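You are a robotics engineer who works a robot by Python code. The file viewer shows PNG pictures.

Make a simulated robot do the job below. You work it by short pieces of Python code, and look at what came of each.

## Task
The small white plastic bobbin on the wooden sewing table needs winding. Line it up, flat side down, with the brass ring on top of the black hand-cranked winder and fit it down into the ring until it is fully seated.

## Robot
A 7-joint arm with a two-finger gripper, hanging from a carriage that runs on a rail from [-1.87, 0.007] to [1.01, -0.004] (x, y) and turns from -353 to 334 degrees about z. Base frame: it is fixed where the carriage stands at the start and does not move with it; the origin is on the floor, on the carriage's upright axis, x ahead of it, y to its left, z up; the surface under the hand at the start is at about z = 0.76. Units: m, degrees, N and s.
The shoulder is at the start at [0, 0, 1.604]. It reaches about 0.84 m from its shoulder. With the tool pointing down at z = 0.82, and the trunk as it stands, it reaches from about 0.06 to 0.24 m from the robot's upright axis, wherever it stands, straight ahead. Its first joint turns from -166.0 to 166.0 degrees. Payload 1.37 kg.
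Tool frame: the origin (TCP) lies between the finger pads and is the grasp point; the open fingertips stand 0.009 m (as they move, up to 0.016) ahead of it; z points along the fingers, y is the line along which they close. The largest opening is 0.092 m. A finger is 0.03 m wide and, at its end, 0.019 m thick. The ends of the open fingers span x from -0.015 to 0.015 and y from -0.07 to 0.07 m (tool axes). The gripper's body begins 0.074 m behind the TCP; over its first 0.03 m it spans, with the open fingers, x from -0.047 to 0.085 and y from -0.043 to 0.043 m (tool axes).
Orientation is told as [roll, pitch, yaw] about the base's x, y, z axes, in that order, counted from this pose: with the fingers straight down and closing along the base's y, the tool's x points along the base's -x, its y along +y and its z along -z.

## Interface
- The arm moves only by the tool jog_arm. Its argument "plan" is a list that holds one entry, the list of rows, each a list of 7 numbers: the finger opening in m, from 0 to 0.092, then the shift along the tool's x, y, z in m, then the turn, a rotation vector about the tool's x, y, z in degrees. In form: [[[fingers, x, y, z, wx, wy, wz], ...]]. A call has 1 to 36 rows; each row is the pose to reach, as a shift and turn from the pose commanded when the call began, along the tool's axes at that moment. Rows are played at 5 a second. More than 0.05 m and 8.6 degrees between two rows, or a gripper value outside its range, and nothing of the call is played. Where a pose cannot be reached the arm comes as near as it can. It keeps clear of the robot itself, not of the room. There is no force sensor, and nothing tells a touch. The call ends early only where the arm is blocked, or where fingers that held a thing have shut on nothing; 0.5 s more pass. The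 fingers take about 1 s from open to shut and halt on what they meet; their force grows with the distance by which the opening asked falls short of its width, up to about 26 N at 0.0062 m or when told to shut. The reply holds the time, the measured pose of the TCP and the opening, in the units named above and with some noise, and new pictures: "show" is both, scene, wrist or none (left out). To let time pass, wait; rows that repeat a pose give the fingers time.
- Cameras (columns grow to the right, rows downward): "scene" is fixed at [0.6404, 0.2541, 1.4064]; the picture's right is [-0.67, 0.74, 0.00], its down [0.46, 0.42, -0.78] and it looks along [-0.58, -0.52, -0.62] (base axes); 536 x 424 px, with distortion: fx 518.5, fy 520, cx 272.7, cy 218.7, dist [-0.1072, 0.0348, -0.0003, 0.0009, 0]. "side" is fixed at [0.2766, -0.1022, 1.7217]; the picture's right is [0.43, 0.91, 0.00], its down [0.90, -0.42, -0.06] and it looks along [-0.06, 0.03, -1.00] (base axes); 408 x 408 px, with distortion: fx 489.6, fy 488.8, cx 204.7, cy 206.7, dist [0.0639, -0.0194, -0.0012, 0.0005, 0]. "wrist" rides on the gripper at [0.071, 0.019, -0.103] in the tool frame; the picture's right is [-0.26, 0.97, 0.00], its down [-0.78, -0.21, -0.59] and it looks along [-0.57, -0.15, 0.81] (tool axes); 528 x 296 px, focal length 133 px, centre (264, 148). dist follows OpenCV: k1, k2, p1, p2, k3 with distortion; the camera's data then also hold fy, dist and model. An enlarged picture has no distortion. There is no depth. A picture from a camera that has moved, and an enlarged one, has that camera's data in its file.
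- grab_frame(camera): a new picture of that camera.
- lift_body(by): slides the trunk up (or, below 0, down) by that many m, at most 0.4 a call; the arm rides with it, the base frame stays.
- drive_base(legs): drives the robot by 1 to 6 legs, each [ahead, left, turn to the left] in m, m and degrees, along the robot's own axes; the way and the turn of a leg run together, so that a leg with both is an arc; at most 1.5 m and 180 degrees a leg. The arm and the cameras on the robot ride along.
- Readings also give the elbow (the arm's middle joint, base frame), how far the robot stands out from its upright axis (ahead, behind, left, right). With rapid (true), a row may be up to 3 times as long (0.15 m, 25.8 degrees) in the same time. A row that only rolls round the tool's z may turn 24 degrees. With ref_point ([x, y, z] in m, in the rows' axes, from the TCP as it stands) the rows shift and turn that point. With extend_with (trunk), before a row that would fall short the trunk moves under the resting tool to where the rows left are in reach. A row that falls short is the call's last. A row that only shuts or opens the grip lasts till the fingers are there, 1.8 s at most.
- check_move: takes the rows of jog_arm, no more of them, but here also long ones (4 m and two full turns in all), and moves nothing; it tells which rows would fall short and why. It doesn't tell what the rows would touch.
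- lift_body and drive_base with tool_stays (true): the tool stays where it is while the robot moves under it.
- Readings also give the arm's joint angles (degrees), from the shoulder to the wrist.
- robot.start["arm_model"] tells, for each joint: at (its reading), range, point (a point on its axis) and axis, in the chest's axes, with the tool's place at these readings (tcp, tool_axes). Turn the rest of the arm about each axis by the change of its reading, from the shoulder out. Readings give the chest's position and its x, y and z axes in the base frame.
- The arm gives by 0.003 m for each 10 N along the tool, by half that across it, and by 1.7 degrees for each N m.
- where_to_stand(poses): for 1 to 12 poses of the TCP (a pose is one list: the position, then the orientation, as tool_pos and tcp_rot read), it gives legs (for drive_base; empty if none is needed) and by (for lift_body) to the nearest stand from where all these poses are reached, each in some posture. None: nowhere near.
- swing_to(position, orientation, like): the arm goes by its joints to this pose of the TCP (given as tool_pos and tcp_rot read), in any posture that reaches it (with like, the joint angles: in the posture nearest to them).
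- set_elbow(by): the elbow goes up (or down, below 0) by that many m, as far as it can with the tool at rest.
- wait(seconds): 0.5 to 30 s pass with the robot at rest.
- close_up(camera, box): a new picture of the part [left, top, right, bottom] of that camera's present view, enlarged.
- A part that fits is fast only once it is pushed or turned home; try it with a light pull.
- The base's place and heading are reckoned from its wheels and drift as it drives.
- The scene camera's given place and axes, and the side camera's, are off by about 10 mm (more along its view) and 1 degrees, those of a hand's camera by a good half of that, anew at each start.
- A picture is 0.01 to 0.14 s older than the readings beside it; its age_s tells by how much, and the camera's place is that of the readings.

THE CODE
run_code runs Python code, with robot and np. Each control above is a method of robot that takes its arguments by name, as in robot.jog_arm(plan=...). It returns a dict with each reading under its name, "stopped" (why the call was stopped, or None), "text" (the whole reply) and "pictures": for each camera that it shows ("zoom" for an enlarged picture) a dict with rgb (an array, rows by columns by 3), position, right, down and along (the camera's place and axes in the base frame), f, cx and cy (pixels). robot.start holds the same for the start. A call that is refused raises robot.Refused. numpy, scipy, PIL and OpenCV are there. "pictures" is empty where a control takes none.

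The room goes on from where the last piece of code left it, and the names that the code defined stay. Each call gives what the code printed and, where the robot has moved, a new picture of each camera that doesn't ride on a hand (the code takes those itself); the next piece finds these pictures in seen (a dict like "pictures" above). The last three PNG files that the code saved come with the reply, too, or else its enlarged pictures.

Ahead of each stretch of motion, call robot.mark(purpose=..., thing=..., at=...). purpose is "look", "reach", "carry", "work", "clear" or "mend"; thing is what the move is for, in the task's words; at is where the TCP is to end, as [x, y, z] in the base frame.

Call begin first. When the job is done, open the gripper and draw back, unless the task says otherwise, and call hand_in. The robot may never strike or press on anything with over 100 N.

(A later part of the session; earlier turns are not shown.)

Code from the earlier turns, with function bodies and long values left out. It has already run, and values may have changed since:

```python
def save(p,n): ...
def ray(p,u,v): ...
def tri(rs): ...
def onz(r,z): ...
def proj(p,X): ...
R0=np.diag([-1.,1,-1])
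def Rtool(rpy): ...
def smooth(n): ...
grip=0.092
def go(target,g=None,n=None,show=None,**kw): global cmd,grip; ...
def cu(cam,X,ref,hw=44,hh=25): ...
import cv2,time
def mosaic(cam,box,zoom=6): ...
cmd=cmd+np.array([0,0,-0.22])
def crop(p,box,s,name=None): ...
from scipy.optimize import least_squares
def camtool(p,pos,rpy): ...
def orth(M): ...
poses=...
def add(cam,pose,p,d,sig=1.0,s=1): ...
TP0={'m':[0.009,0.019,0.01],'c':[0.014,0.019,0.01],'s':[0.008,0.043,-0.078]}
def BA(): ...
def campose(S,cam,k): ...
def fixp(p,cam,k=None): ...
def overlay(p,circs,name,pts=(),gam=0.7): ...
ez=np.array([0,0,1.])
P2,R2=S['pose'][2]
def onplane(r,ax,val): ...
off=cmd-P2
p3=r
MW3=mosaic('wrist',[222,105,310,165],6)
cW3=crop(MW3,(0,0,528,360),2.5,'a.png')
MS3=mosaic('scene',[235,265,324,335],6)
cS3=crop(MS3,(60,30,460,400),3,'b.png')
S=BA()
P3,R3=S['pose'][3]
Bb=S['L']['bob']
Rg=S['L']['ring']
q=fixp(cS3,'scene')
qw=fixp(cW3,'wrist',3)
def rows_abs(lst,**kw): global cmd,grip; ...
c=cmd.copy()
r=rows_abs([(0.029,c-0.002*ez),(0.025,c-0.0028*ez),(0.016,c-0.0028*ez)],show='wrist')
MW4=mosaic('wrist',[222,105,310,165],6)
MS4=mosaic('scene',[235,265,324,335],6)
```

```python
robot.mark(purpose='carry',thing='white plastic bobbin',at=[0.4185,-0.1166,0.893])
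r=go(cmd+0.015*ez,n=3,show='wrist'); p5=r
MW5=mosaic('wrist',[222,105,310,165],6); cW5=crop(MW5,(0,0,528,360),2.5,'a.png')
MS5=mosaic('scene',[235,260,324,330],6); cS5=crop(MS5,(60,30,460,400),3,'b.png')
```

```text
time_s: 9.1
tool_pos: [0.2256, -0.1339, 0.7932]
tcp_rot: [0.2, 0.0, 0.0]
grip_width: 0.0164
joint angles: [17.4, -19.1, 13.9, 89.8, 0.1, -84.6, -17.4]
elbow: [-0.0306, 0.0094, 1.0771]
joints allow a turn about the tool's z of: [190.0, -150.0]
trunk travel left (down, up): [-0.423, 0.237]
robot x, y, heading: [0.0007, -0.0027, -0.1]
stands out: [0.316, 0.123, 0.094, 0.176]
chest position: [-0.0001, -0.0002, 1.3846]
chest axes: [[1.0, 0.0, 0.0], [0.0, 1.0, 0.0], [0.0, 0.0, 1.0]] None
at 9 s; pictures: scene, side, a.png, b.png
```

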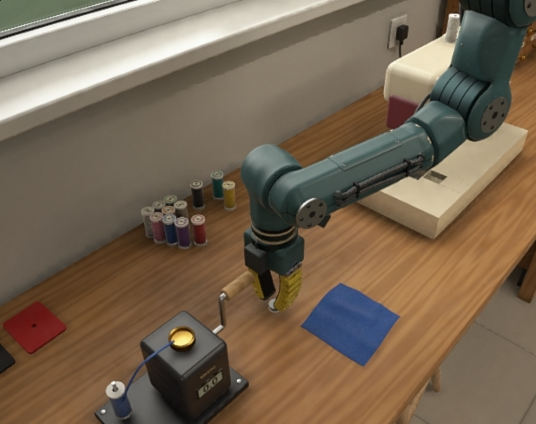

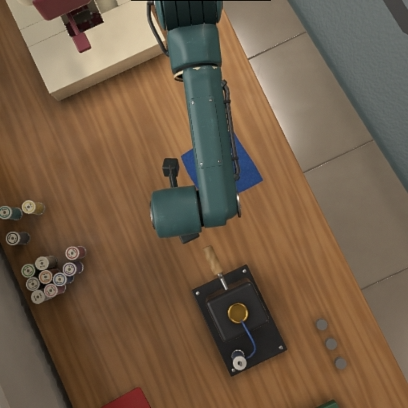

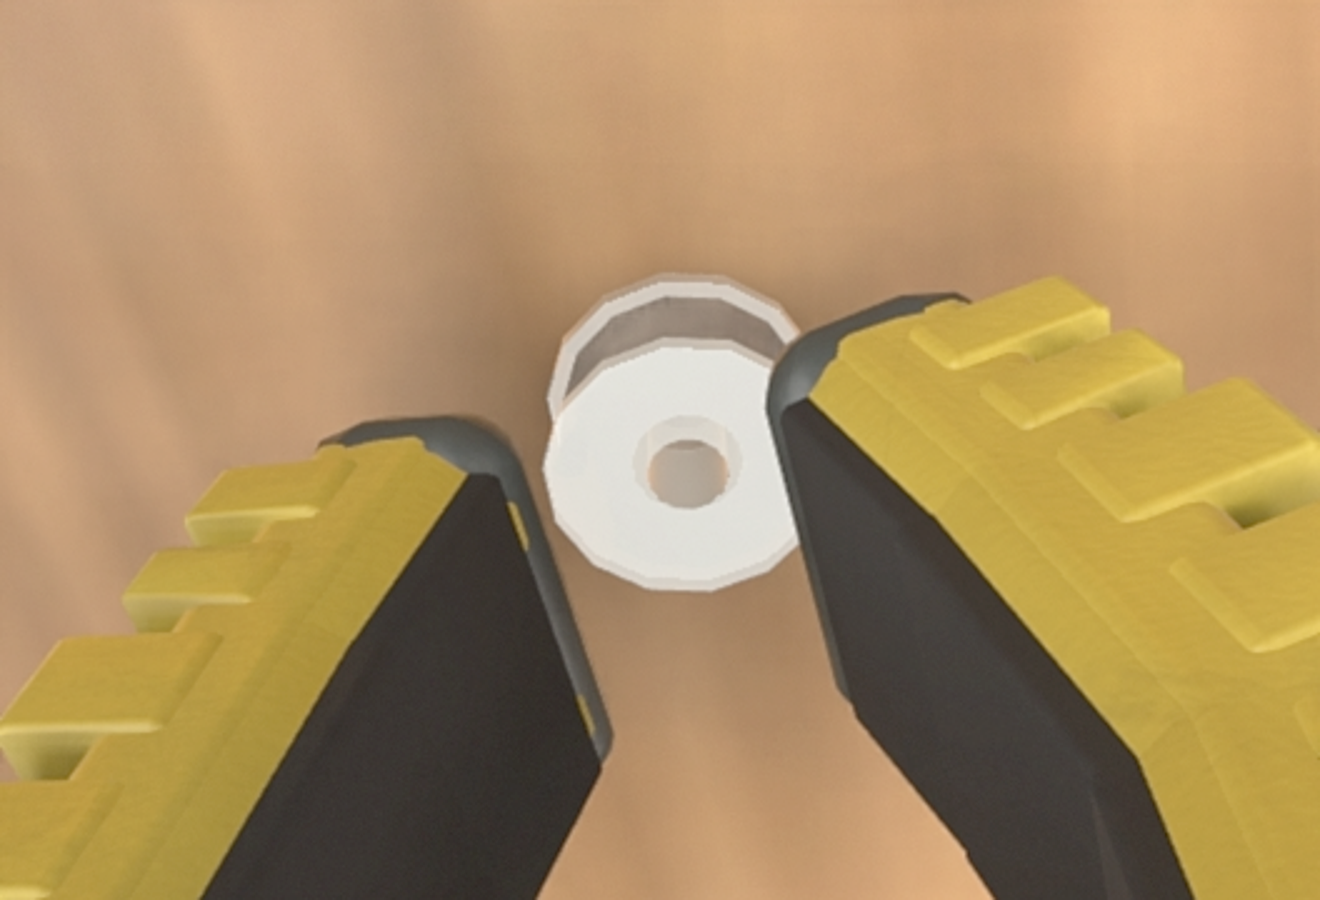

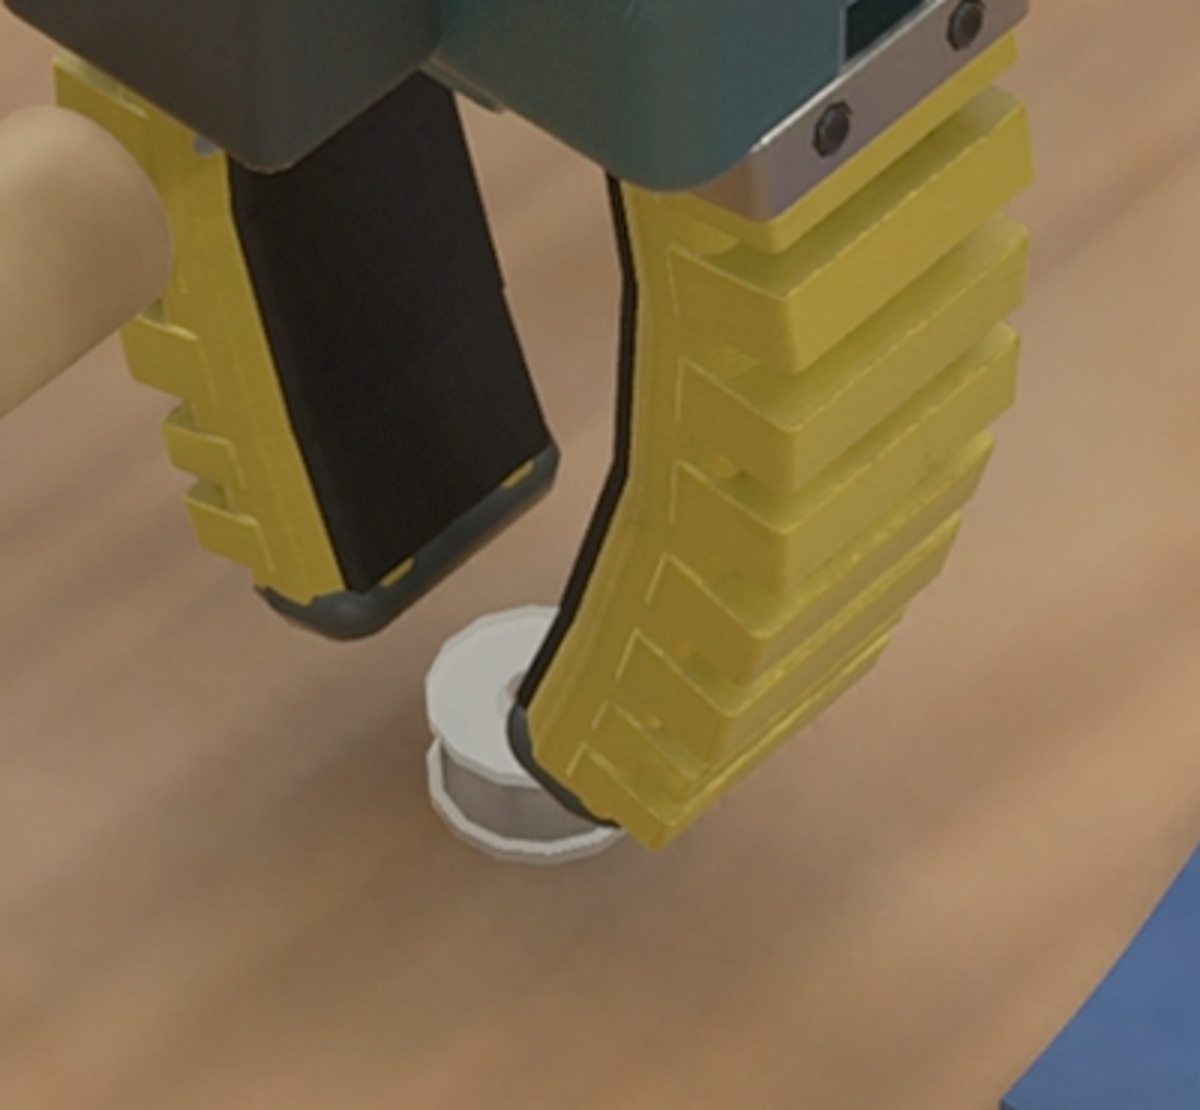

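```python
robot.mark(purpose='mend',thing='white plastic bobbin',at=[0.2263,-0.133,0.778])
c=cmd.copy()
r=rows_abs([(0.026,c-0.001*ez),(0.026,c-0.004*ez),(0.026,c-0.009*ez),(0.026,c-0.0135*ez),(0.026,c-0.015*ez),(0.012,c-0.015*ez)],show='wrist'); p6=r
MW6=mosaic('wrist',[222,105,310,165],6); cW6=crop(MW6,(0,0,528,360),2.5,'a.png')
MS6=mosaic('scene',[235,265,324,335],6); cS6=crop(MS6,(60,30,460,400),3,'b.png')
```

```text
{'time_s': 11.0, 'tool_pos': [0.2262, -0.1331, 0.7782], 'tcp_rot': [0.2, 0.1, 0.0], 'grip_width': 0.0145, 'stopped': None} cmd [ 0.2263 -0.1327  0.7789]
at 11 s; pictures: scene, side, a.png, b.png
```

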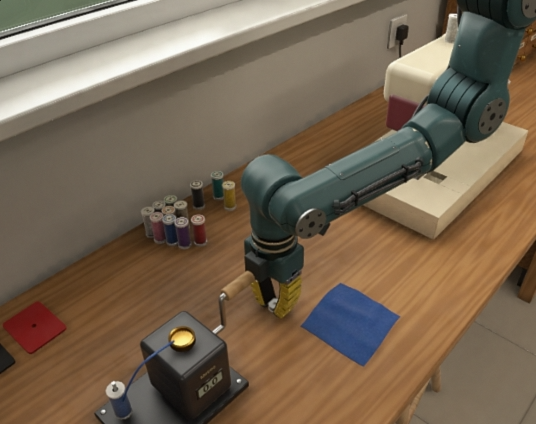

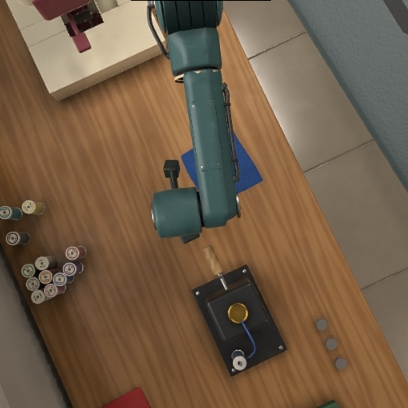

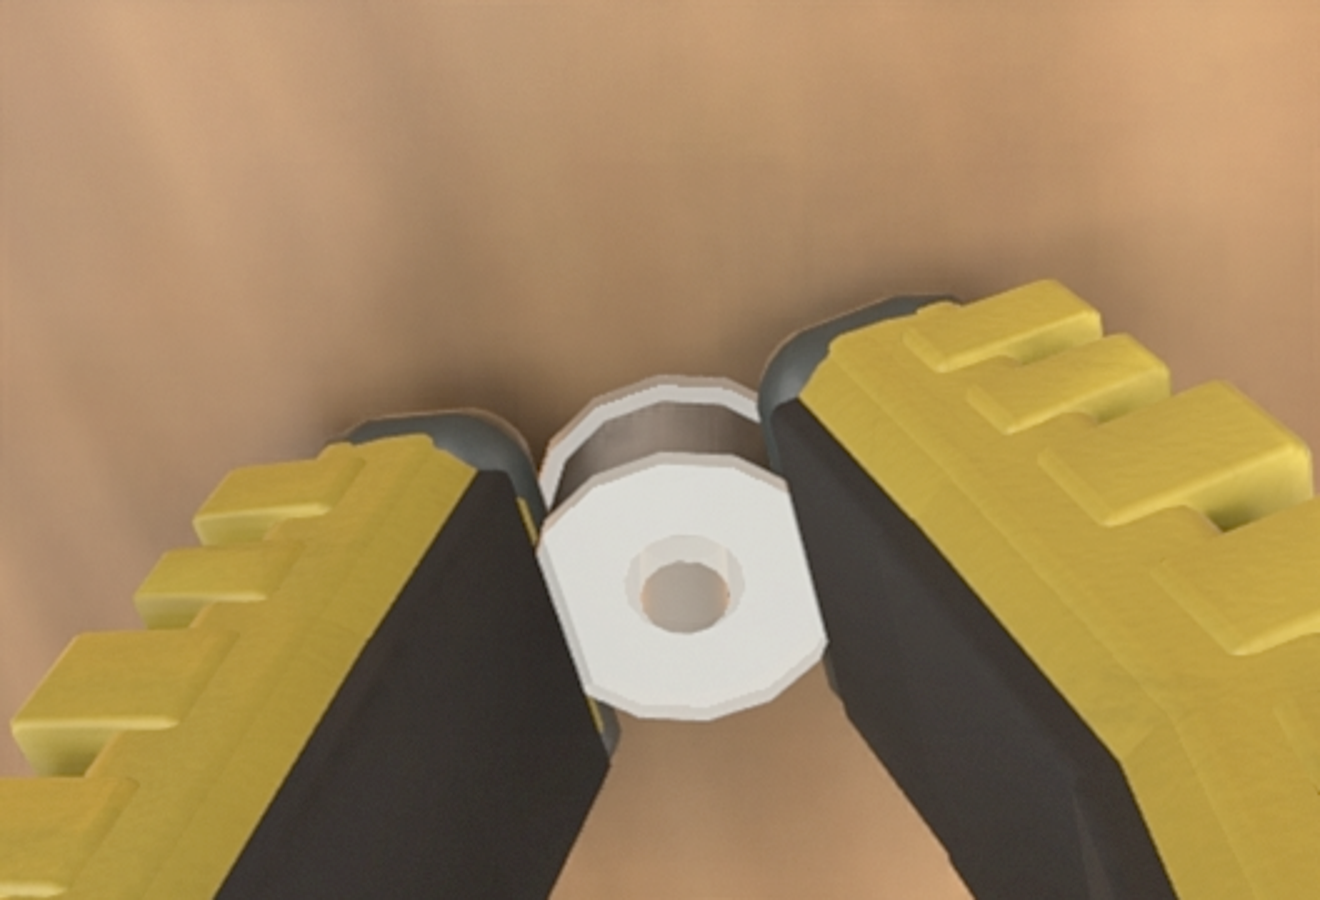

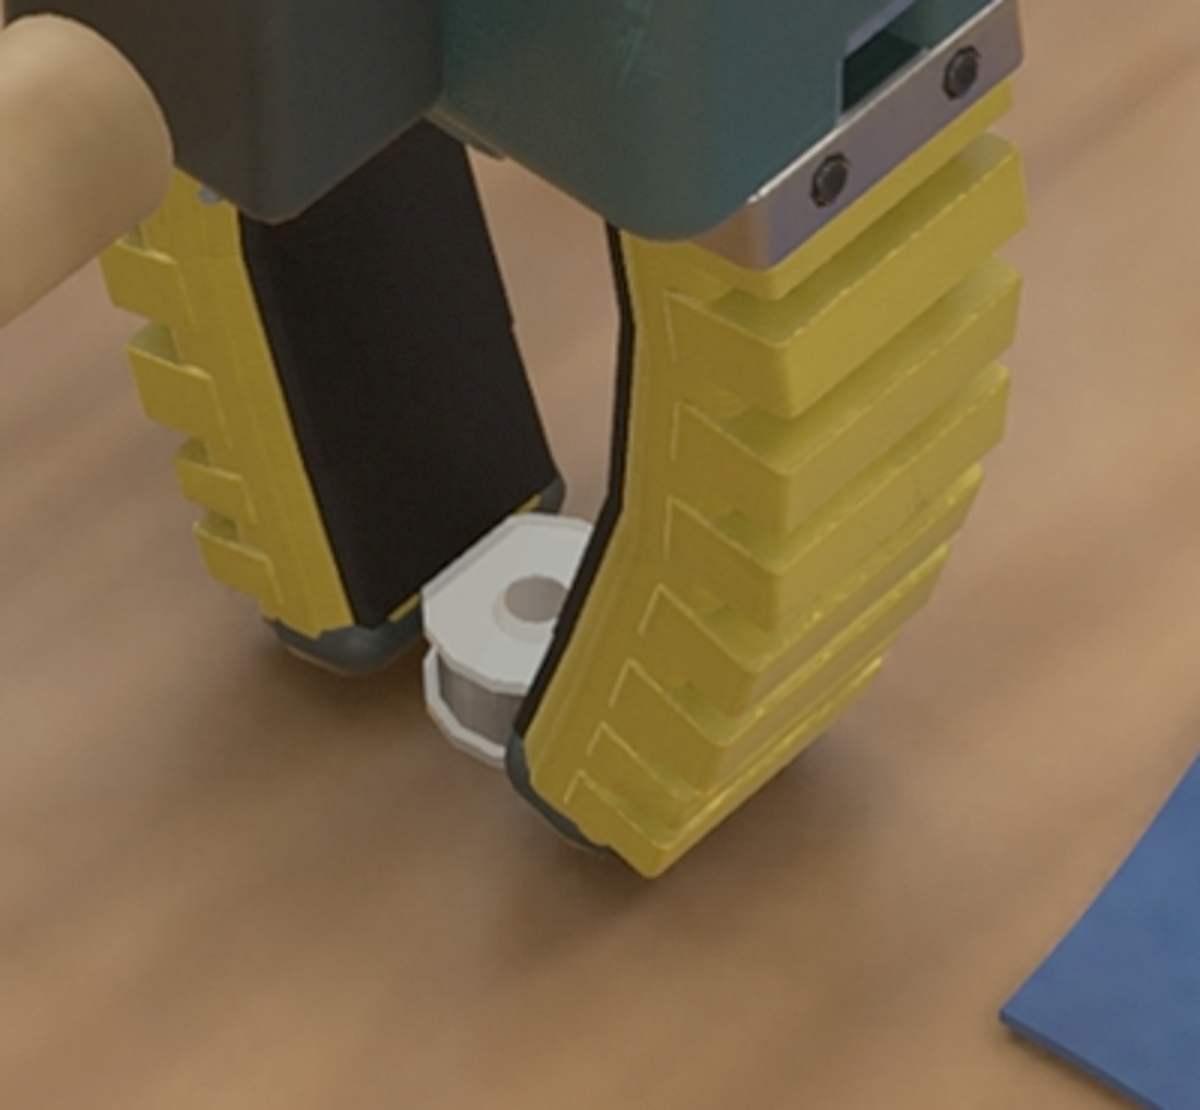

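```python
robot.mark(purpose='carry',thing='white plastic bobbin',at=[0.4185,-0.1166,0.893])
r=go(cmd+0.015*ez,n=3,show='wrist'); p7=r
MW7=mosaic('wrist',[222,105,310,165],6); cW7=crop(MW7,(0,0,528,360),2.5,'a.png')
MS7=mosaic('scene',[235,260,324,330],6); cS7=crop(MS7,(60,30,460,400),3,'b.png')
```

```text
time_s: 12.0
tool_pos: [0.2263, -0.1331, 0.7935]
tcp_rot: [0.2, 0.1, 0.0]
grip_width: 0.0145
joint angles: [17.3, -19.2, 14.1, 89.7, 0.1, -84.8, -17.3]
elbow: [-0.0306, 0.0096, 1.0795]
joints allow a turn about the tool's z of: [190.0, -150.0]
trunk travel left (down, up): [-0.423, 0.237]
robot x, y, heading: [0.0007, -0.0027, -0.1]
stands out: [0.316, 0.123, 0.094, 0.176]
chest position: [-0.0001, -0.0002, 1.3846]
chest axes: [[1.0, 0.0, 0.0], [0.0, 1.0, 0.0], [0.0, 0.0, 1.0]] None
at 12 s; pictures: scene, side, a.png, b.png
```

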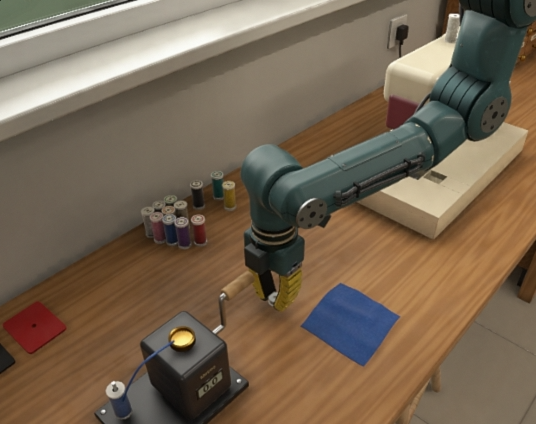

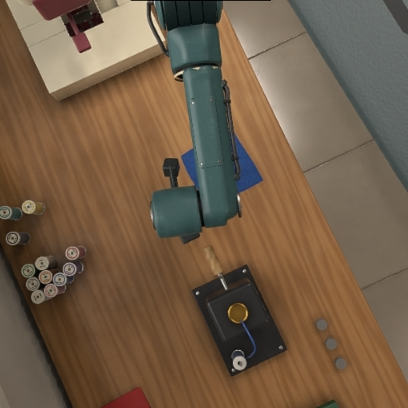

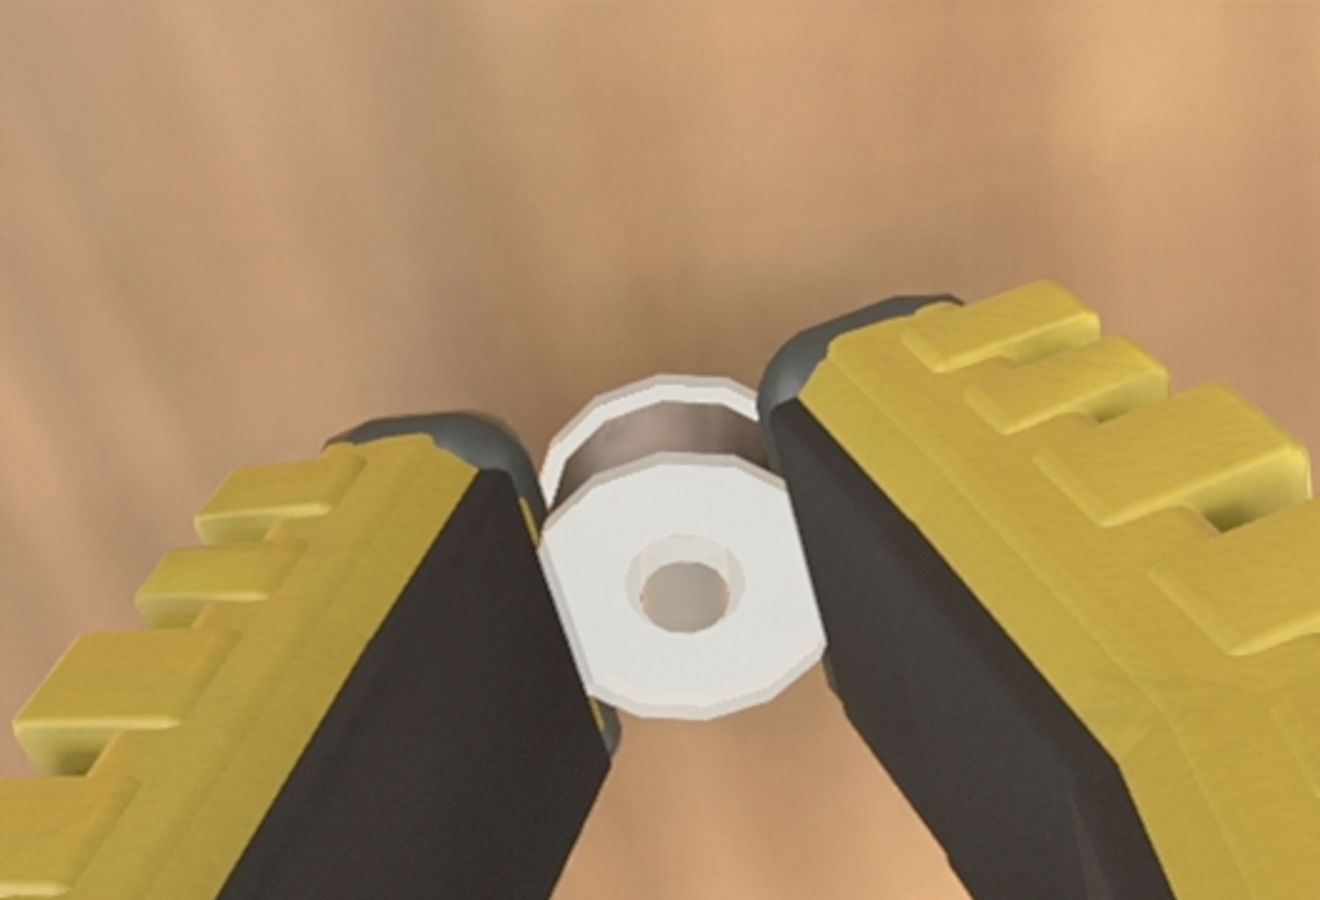

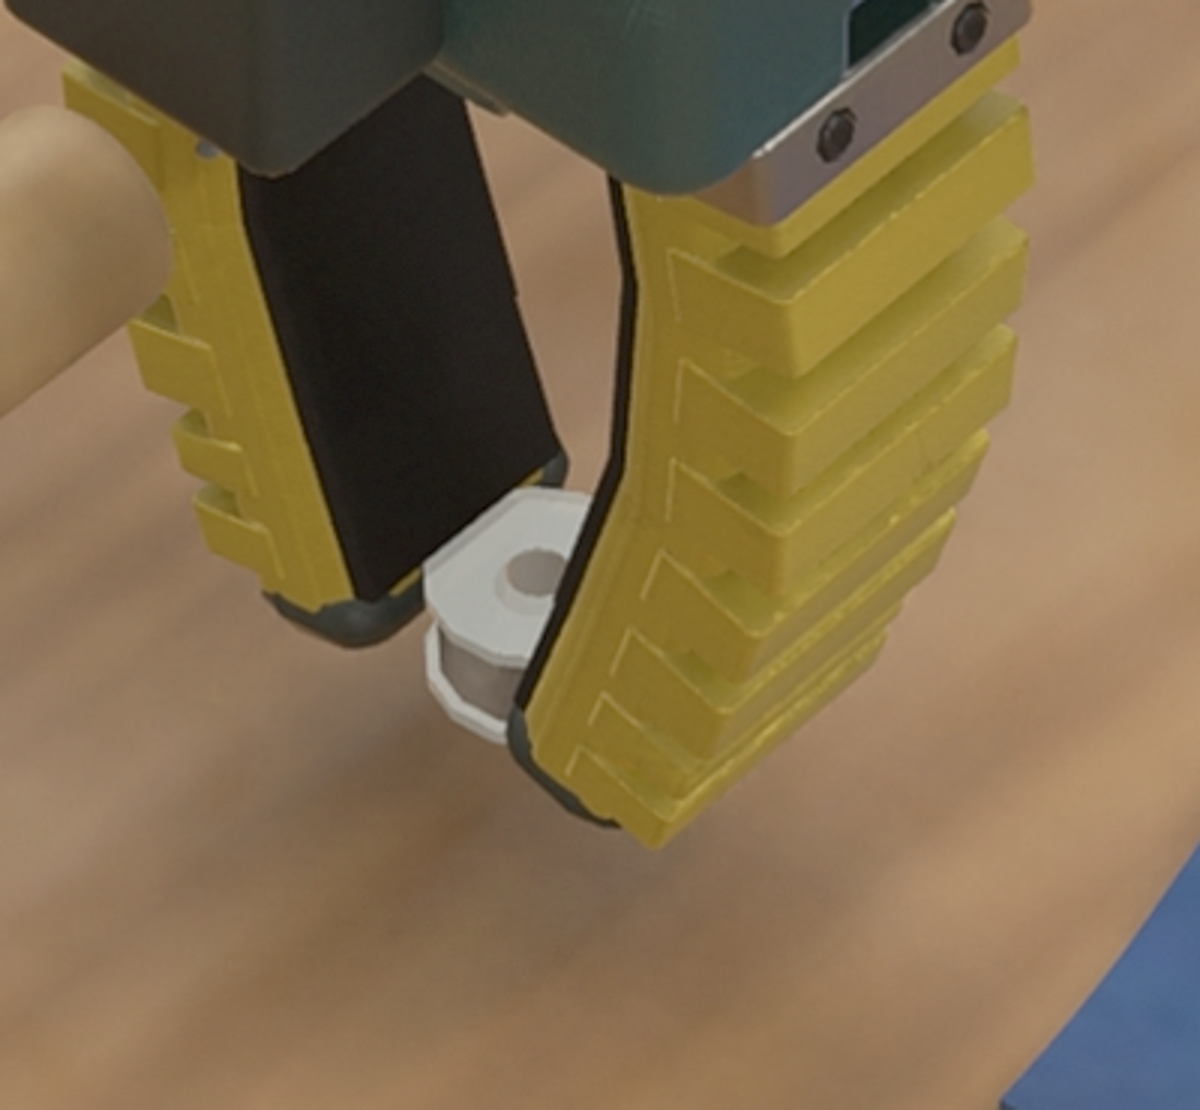

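```python
from scipy.interpolate import PchipInterpolator
tgt=np.array([Rg[0]-0.0004,Rg[1]+0.0007,0.912])
wp=np.array([cmd,[0.227,-0.1325,0.87],[0.24,-0.131,0.93],[0.28,-0.128,0.957],[0.335,-0.123,0.961],[0.39,-0.118,0.95],[0.413,-0.1163,0.931],tgt])
s=np.r_[0,np.cumsum(np.linalg.norm(np.diff(wp,axis=0),axis=1))]
path=PchipInterpolator(s,wp)(smooth(18)*s[-1])
chk=robot.check_move(plan=[[[grip,*map(float,R0.T@(p-cmd)),0,0,0] for p in path]]); print(chk['text'])
if 'every row' in chk['text']:
    r=rows_abs([(grip,p) for p in path],show='wrist'); p8=r; print(r['text'])
    MW8=mosaic('wrist',[222,90,310,165],6); cW8=crop(MW8,(0,0,528,450),2.5,'a.png')
    MS8=mosaic('scene',[135,290,224,365],6); cS8=crop(MS8,(60,30,460,420),3,'b.png')
```

```text
every row is in reach
{'time_s': 15.9, 'tool_pos': [0.4166, -0.1168, 0.9115], 'tcp_rot': [0.2, 0.2, 0.0], 'grip_width': 0.0141, 'stopped': None} cmd [ 0.4181 -0.1159  0.912 ]
time_s: 15.9
tool_pos: [0.4166, -0.1168, 0.9115]
tcp_rot: [0.2, 0.2, 0.0]
grip_width: 0.0141
joint angles: [7.7, 10.3, 20.3, 70.0, 0.2, -100.9, -7.6]
elbow: [0.1363, -0.0185, 1.1178]
joints allow a turn about the tool's z of: [180.0, -160.0]
trunk travel left (down, up): [-0.423, 0.237]
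robot x, y, heading: [0.0007, -0.0027, -0.1]
stands out: [0.465, 0.094, 0.094, 0.158]
chest position: [-0.0001, -0.0002, 1.3846]
chest axes: [[1.0, 0.0, 0.0], [0.0, 1.0, 0.0], [0.0, 0.0, 1.0]]
at 16 s; pictures: scene, side, a.png, b.png
```

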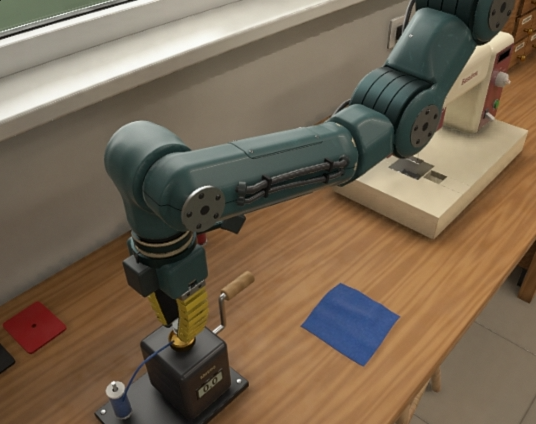

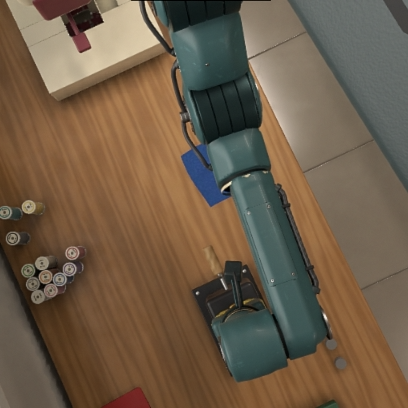

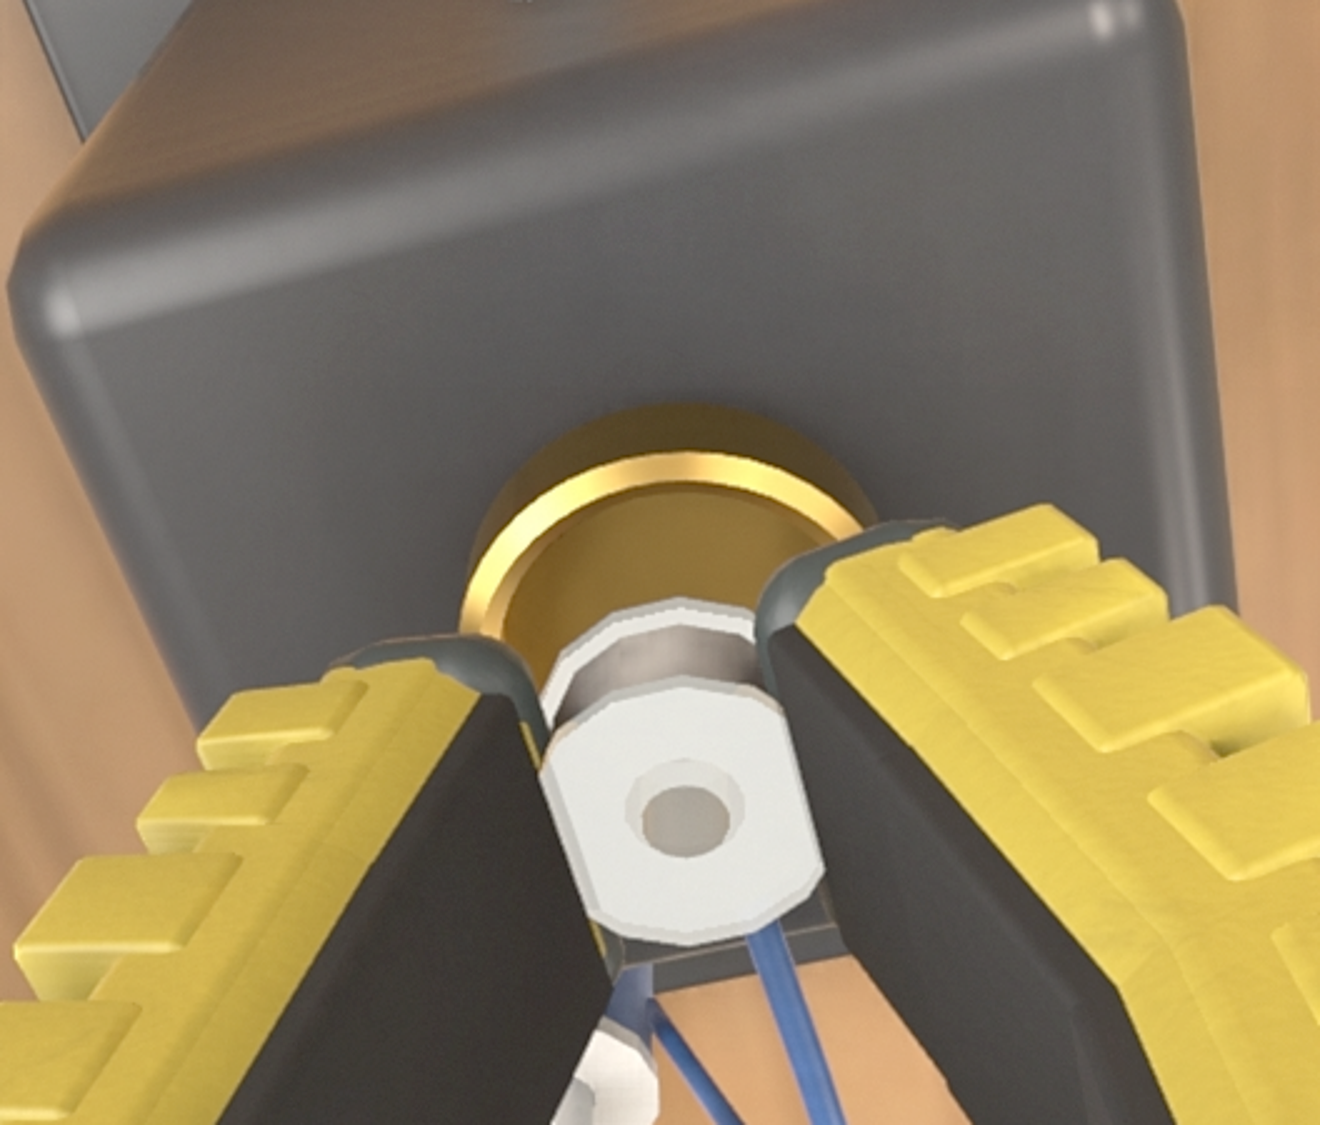

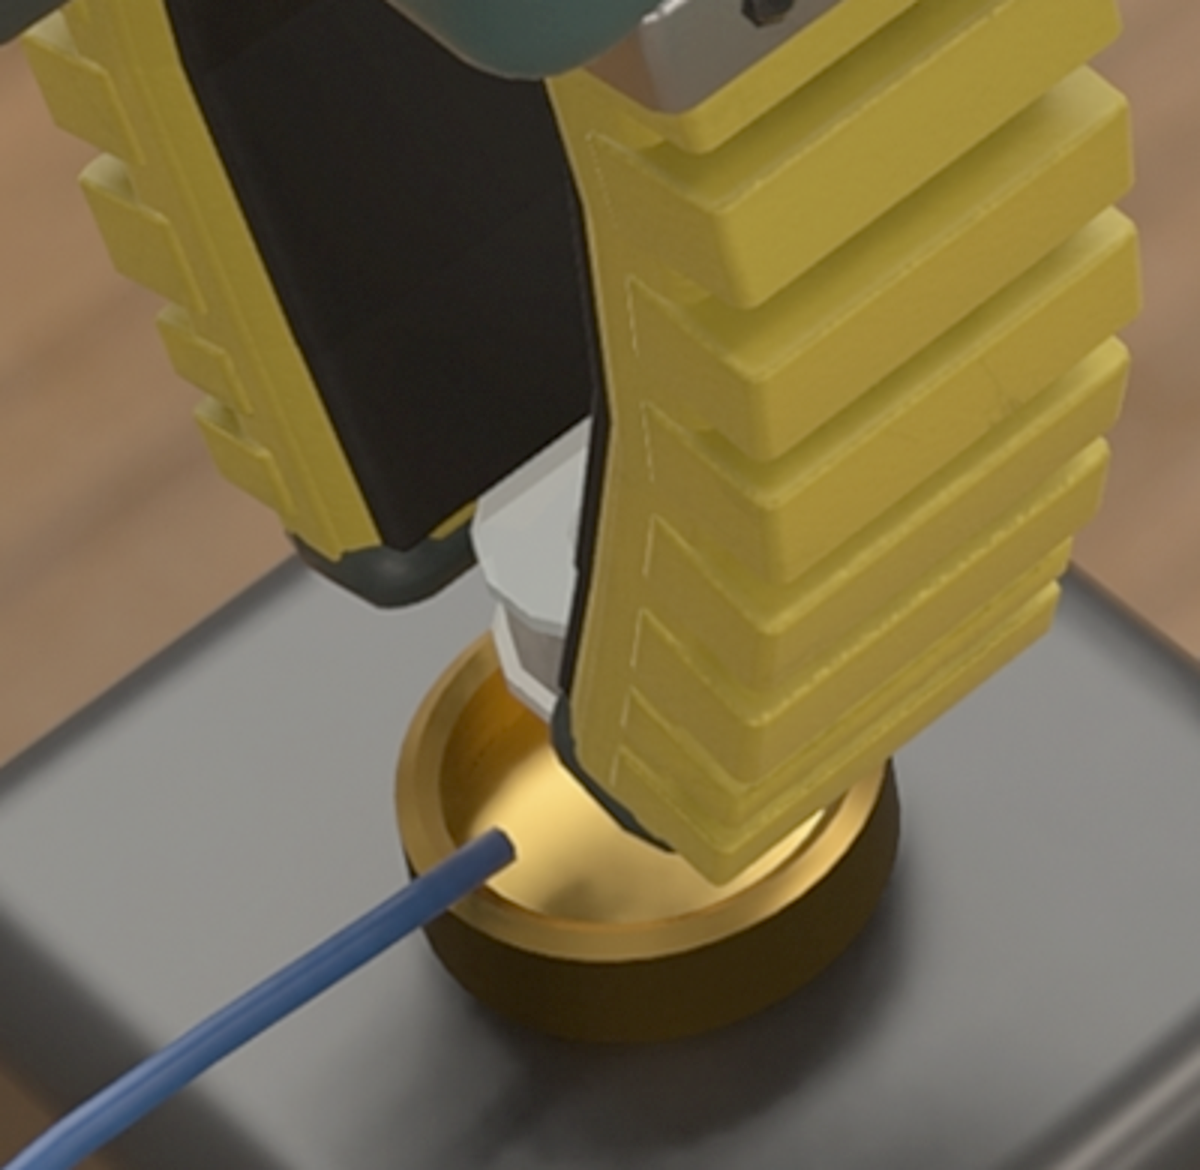

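```python
qw=fixp(cW8,'wrist')
# bobbin in the tool frame
P6=np.array(p6['tool_pos'])
bt=onplane(ray(qw,685,821),2,0.0040); print('bobbin top in tool',bt)
im=cW8['rgb'].astype(float); L=cv2.GaussianBlur(im[...,0],(0,0),1.5)
from scipy.ndimage import map_coordinates
ptsO=[];ptsI=[]
for a in np.radians(np.arange(185,322,5)):
    t=np.arange(120,270,0.5); u=683+t*np.cos(a); v=645+t*np.sin(a); pr=map_coordinates(L,[v,u],order=1); g=np.gradient(pr)
    i=np.argmin(g); j=np.argmax(g[:i]); ptsO.append((u[i],v[i])); ptsI.append((u[j],v[j]))
def circ(p,pts,z):
    X=np.array([onplane(ray(p,*uv),2,z)[:2] for uv in pts])
    s=least_squares(lambda c:np.linalg.norm(X-c[:2],axis=1)-c[2],[*X.mean(0),0.015],loss='soft_l1',f_scale=1e-4,x_scale=1e-3); return s.x,np.abs(s.fun).max()
for z in (0.028,0.03,0.032): print(z,circ(qw,ptsO,z),circ(qw,ptsI,z))
# hand pose from scene: screws + pad corner
MS8b=mosaic('scene',[150,260,239,330],6); save(MS8b,'b.png')
overlay(qw,[(bt,0.01025,'red'),(bt+0.011*ez,0.01025,'blue')],'a.png',gam=1)
MW8b=mosaic('wrist',[60,0,400,200],3); save(MW8b,'c.png')
```

```text
bobbin top in tool [ 0.    -0.     0.004]
0.028 (array([-0.0021, -0.0002,  0.0169]), np.float64(7.809279704374533e-05)) (array([-0.0024, -0.0003,  0.0151]), np.float64(0.0012419865887177764))
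0.03 (array([-0.0032, -0.0005,  0.0172]), np.float64(7.930752194345095e-05)) (array([-0.0035, -0.0005,  0.0153]), np.float64(0.001262878176843906))
0.032 (array([-0.0044, -0.0007,  0.0175]), np.float64(8.052302766553554e-05)) (array([-0.0047, -0.0008,  0.0155]), np.float64(0.0012837656004956437))
at 16 s; pictures: b.png, a.png, c.png
```

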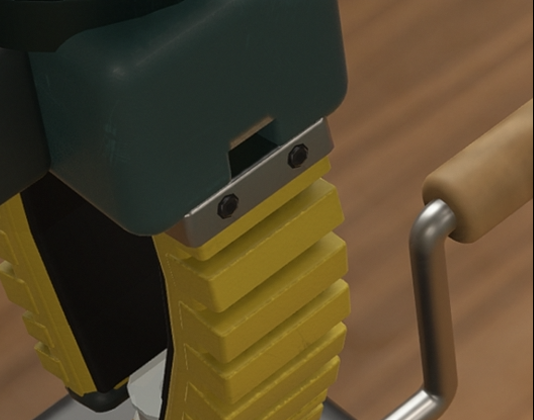

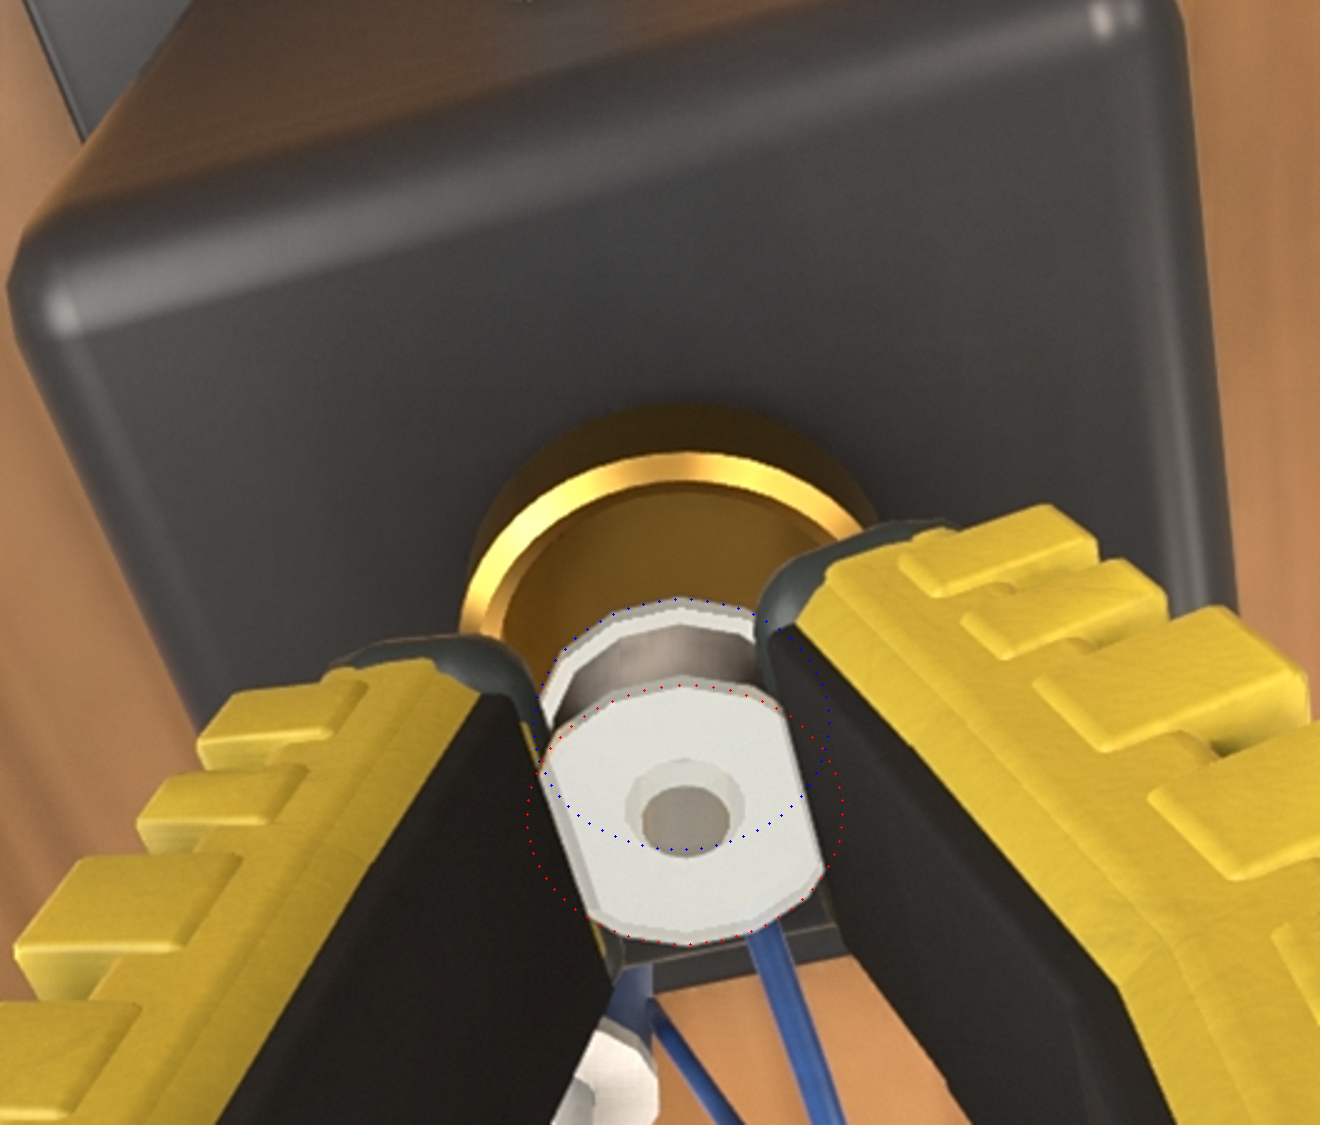

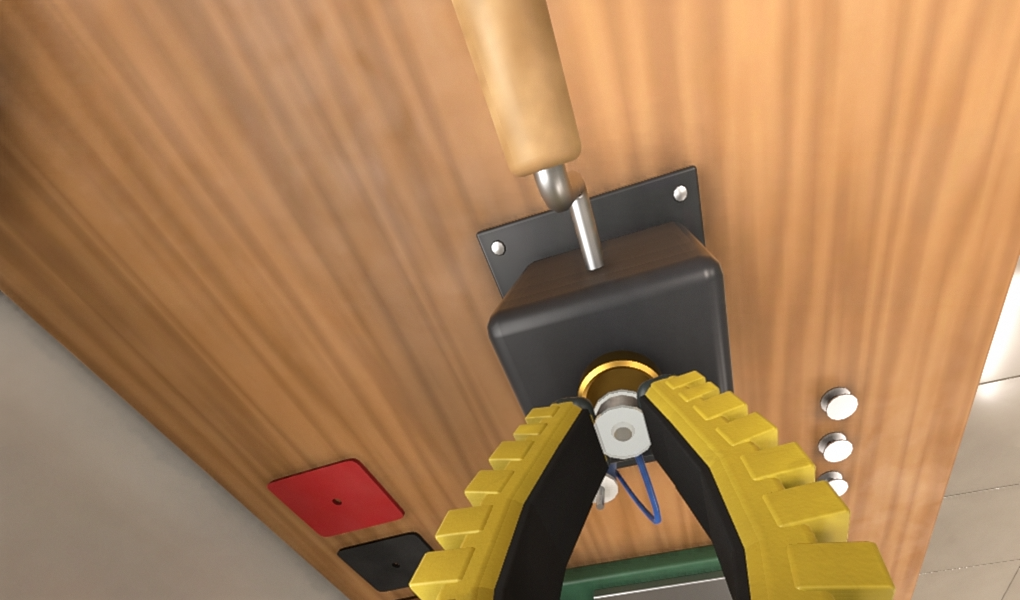

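```python
poses[8]=(p8['tool_pos'],p8['tcp_rot'])
add('wrist',8,cW8,{'ring':tuple(proj(qw,[-0.0032,-0.0005,0.03])),'T:c8:--':(613,985),'T:c8:+-':(507,695),'T:c8:++':(772,635)},4)
add('wrist',8,MW8b,{'s1':(498,247),'s2':(681,193)},1.5)
add('scene',8,MS8b,{'T:s:-+':(228,205),'T:s:++':(298,156)},1.5)
add('scene',8,cS8,{'T:c8:--':(403,550),'T:c8:-+':(561,690)},5)
TP0['c8']=[.012,.008,.004]
S=BA(); P8,R8=S['pose'][8]; Rg=S['L']['ring']
print('ring in tool',R8.T@(Rg-P8),'P8',P8,'cmd',cmd)
qs=fixp(cS8,'scene')
for z in (0.881,0.882,0.883): print(z,circ(qs,[(396,795),(405,745),(440,680),(415,875),(470,928),(540,955),(620,962),(720,945),(810,895),(870,825),(887,765)],z))
print('bobbin bottom',P8+R8@[0,0,0.015],'ring',Rg)
```

```text
rms 0.5315610769984662 bad [(('wrist', 1, 'T:c:-+'), array([2.4, 3. ])), (('wrist', 2, 'T:c:-+'), array([2.4, 3. ]))]
cam d [[ 0.0011 -0.0032 -0.0041 -0.009  -0.0102  0.0028]
 [ 0.0012 -0.0041  0.0066 -0.0075 -0.0012 -0.0052]
 [ 0.0016 -0.0035  0.0006  0.001  -0.0087 -0.005 ]
 [-0.0001 -0.0002 -0.0002 -0.0008  0.0002  0.0005]
 [-0.0001  0.     -0.     -0.0003 -0.     -0.0007]
 [ 0.0011 -0.0001  0.001   0.0017 -0.0002  0.0002]
 [-0.0003  0.0002  0.      0.0001  0.0002 -0.0001]
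 [ 0.      0.0001 -0.0004 -0.0002 -0.0002  0.    ]]
sd wrist [0.0004 0.0003 0.0044 0.002  0.0024 0.0021]
A [ 0.112  -0.0868  0.7643] [0.0007 0.0006 0.0045]
B [0.1088 0.0303 0.764 ] [0.0008 0.0006 0.0045]
C [0.226  0.0404 0.7652] [0.0006 0.0006 0.0044]
D [ 0.2296 -0.0772  0.7648] [0.0005 0.0005 0.0044]
bob [ 0.2272 -0.1337  0.7739] [0.0005 0.0004 0.0044]
red [ 0.199  -0.3463  0.8179] [0.0006 0.0007 0.0045]
ring [ 0.4187 -0.1167  0.8824] [0.0005 0.0005 0.0044]
s1 [ 0.3694 -0.1714  0.7752] [0.0007 0.0006 0.0045]
s2 [ 0.3697 -0.0718  0.7766] [0.0006 0.0005 0.0045]
s4 [ 0.5288 -0.1721  0.7767] [0.0007 0.0008 0.0045]
teal [ 0.0767 -0.4269  0.8174] [0.0008 0.001  0.0046]
c [0.0119 0.0208 0.0067] [0.0002 0.0002 0.0044]
c3 [0.0121 0.0155 0.0053] [0.0002 0.0002 0.0044]
c8 [0.0122 0.0084 0.0039] [0.0002 0.0002 0.0044]
m [0.0079 0.0208 0.007 ] [0.0002 0.0002 0.0044]
m3 [0.0079 0.0155 0.006 ] [0.0002 0.0002 0.0044]
s [ 0.0082  0.0414 -0.0843] [0.0001 0.0004 0.0044]
ring in tool [-0.0021 -0.0002  0.0287] P8 [ 0.4166 -0.1167  0.9111] cmd [ 0.4181 -0.1159  0.912 ]
0.881 (array([ 0.418 , -0.1179,  0.0171]), np.float64(0.00025165778985258846))
0.882 (array([ 0.4185, -0.1172,  0.0171]), np.float64(0.00025111735584680897))
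0.883 (array([ 0.4189, -0.1165,  0.0171]), np.float64(0.00025058152731893824))
bobbin bottom [ 0.4166 -0.1166  0.8961] ring [ 0.4187 -0.1167  0.8824]
at 16 s; pictures: none, as the robot has not moved
```

```python
robot.mark(purpose='carry',thing='white plastic bobbin',at=[0.4187,-0.1167,0.896])
c=cmd.copy(); dx=np.array([0.0017,0,0])
r=rows_abs([(grip,c+0.6*dx-0.002*ez),(grip,c+dx-0.006*ez),(grip,c+dx-0.010*ez),(grip,c+dx-0.013*ez),(grip,c+dx-0.0148*ez)],show='wrist'); p9=r
def look():
    W=crop(mosaic('wrist',[222,90,310,165],6),(0,90,528,450),2.5,'a.png')
    Sx=crop(mosaic('scene',[135,280,224,365],6),(60,60,460,480),2.5,'b.png')
    return W,Sx
cW9,cS9=look()
```

```text
{'time_s': 17.2, 'tool_pos': [0.4195, -0.1173, 0.8958], 'tcp_rot': [0.2, 0.1, 0.0], 'grip_width': 0.0141, 'stopped': None} cmd [ 0.4198 -0.1159  0.8972]
at 17 s; pictures: scene, side, a.png, b.png
```

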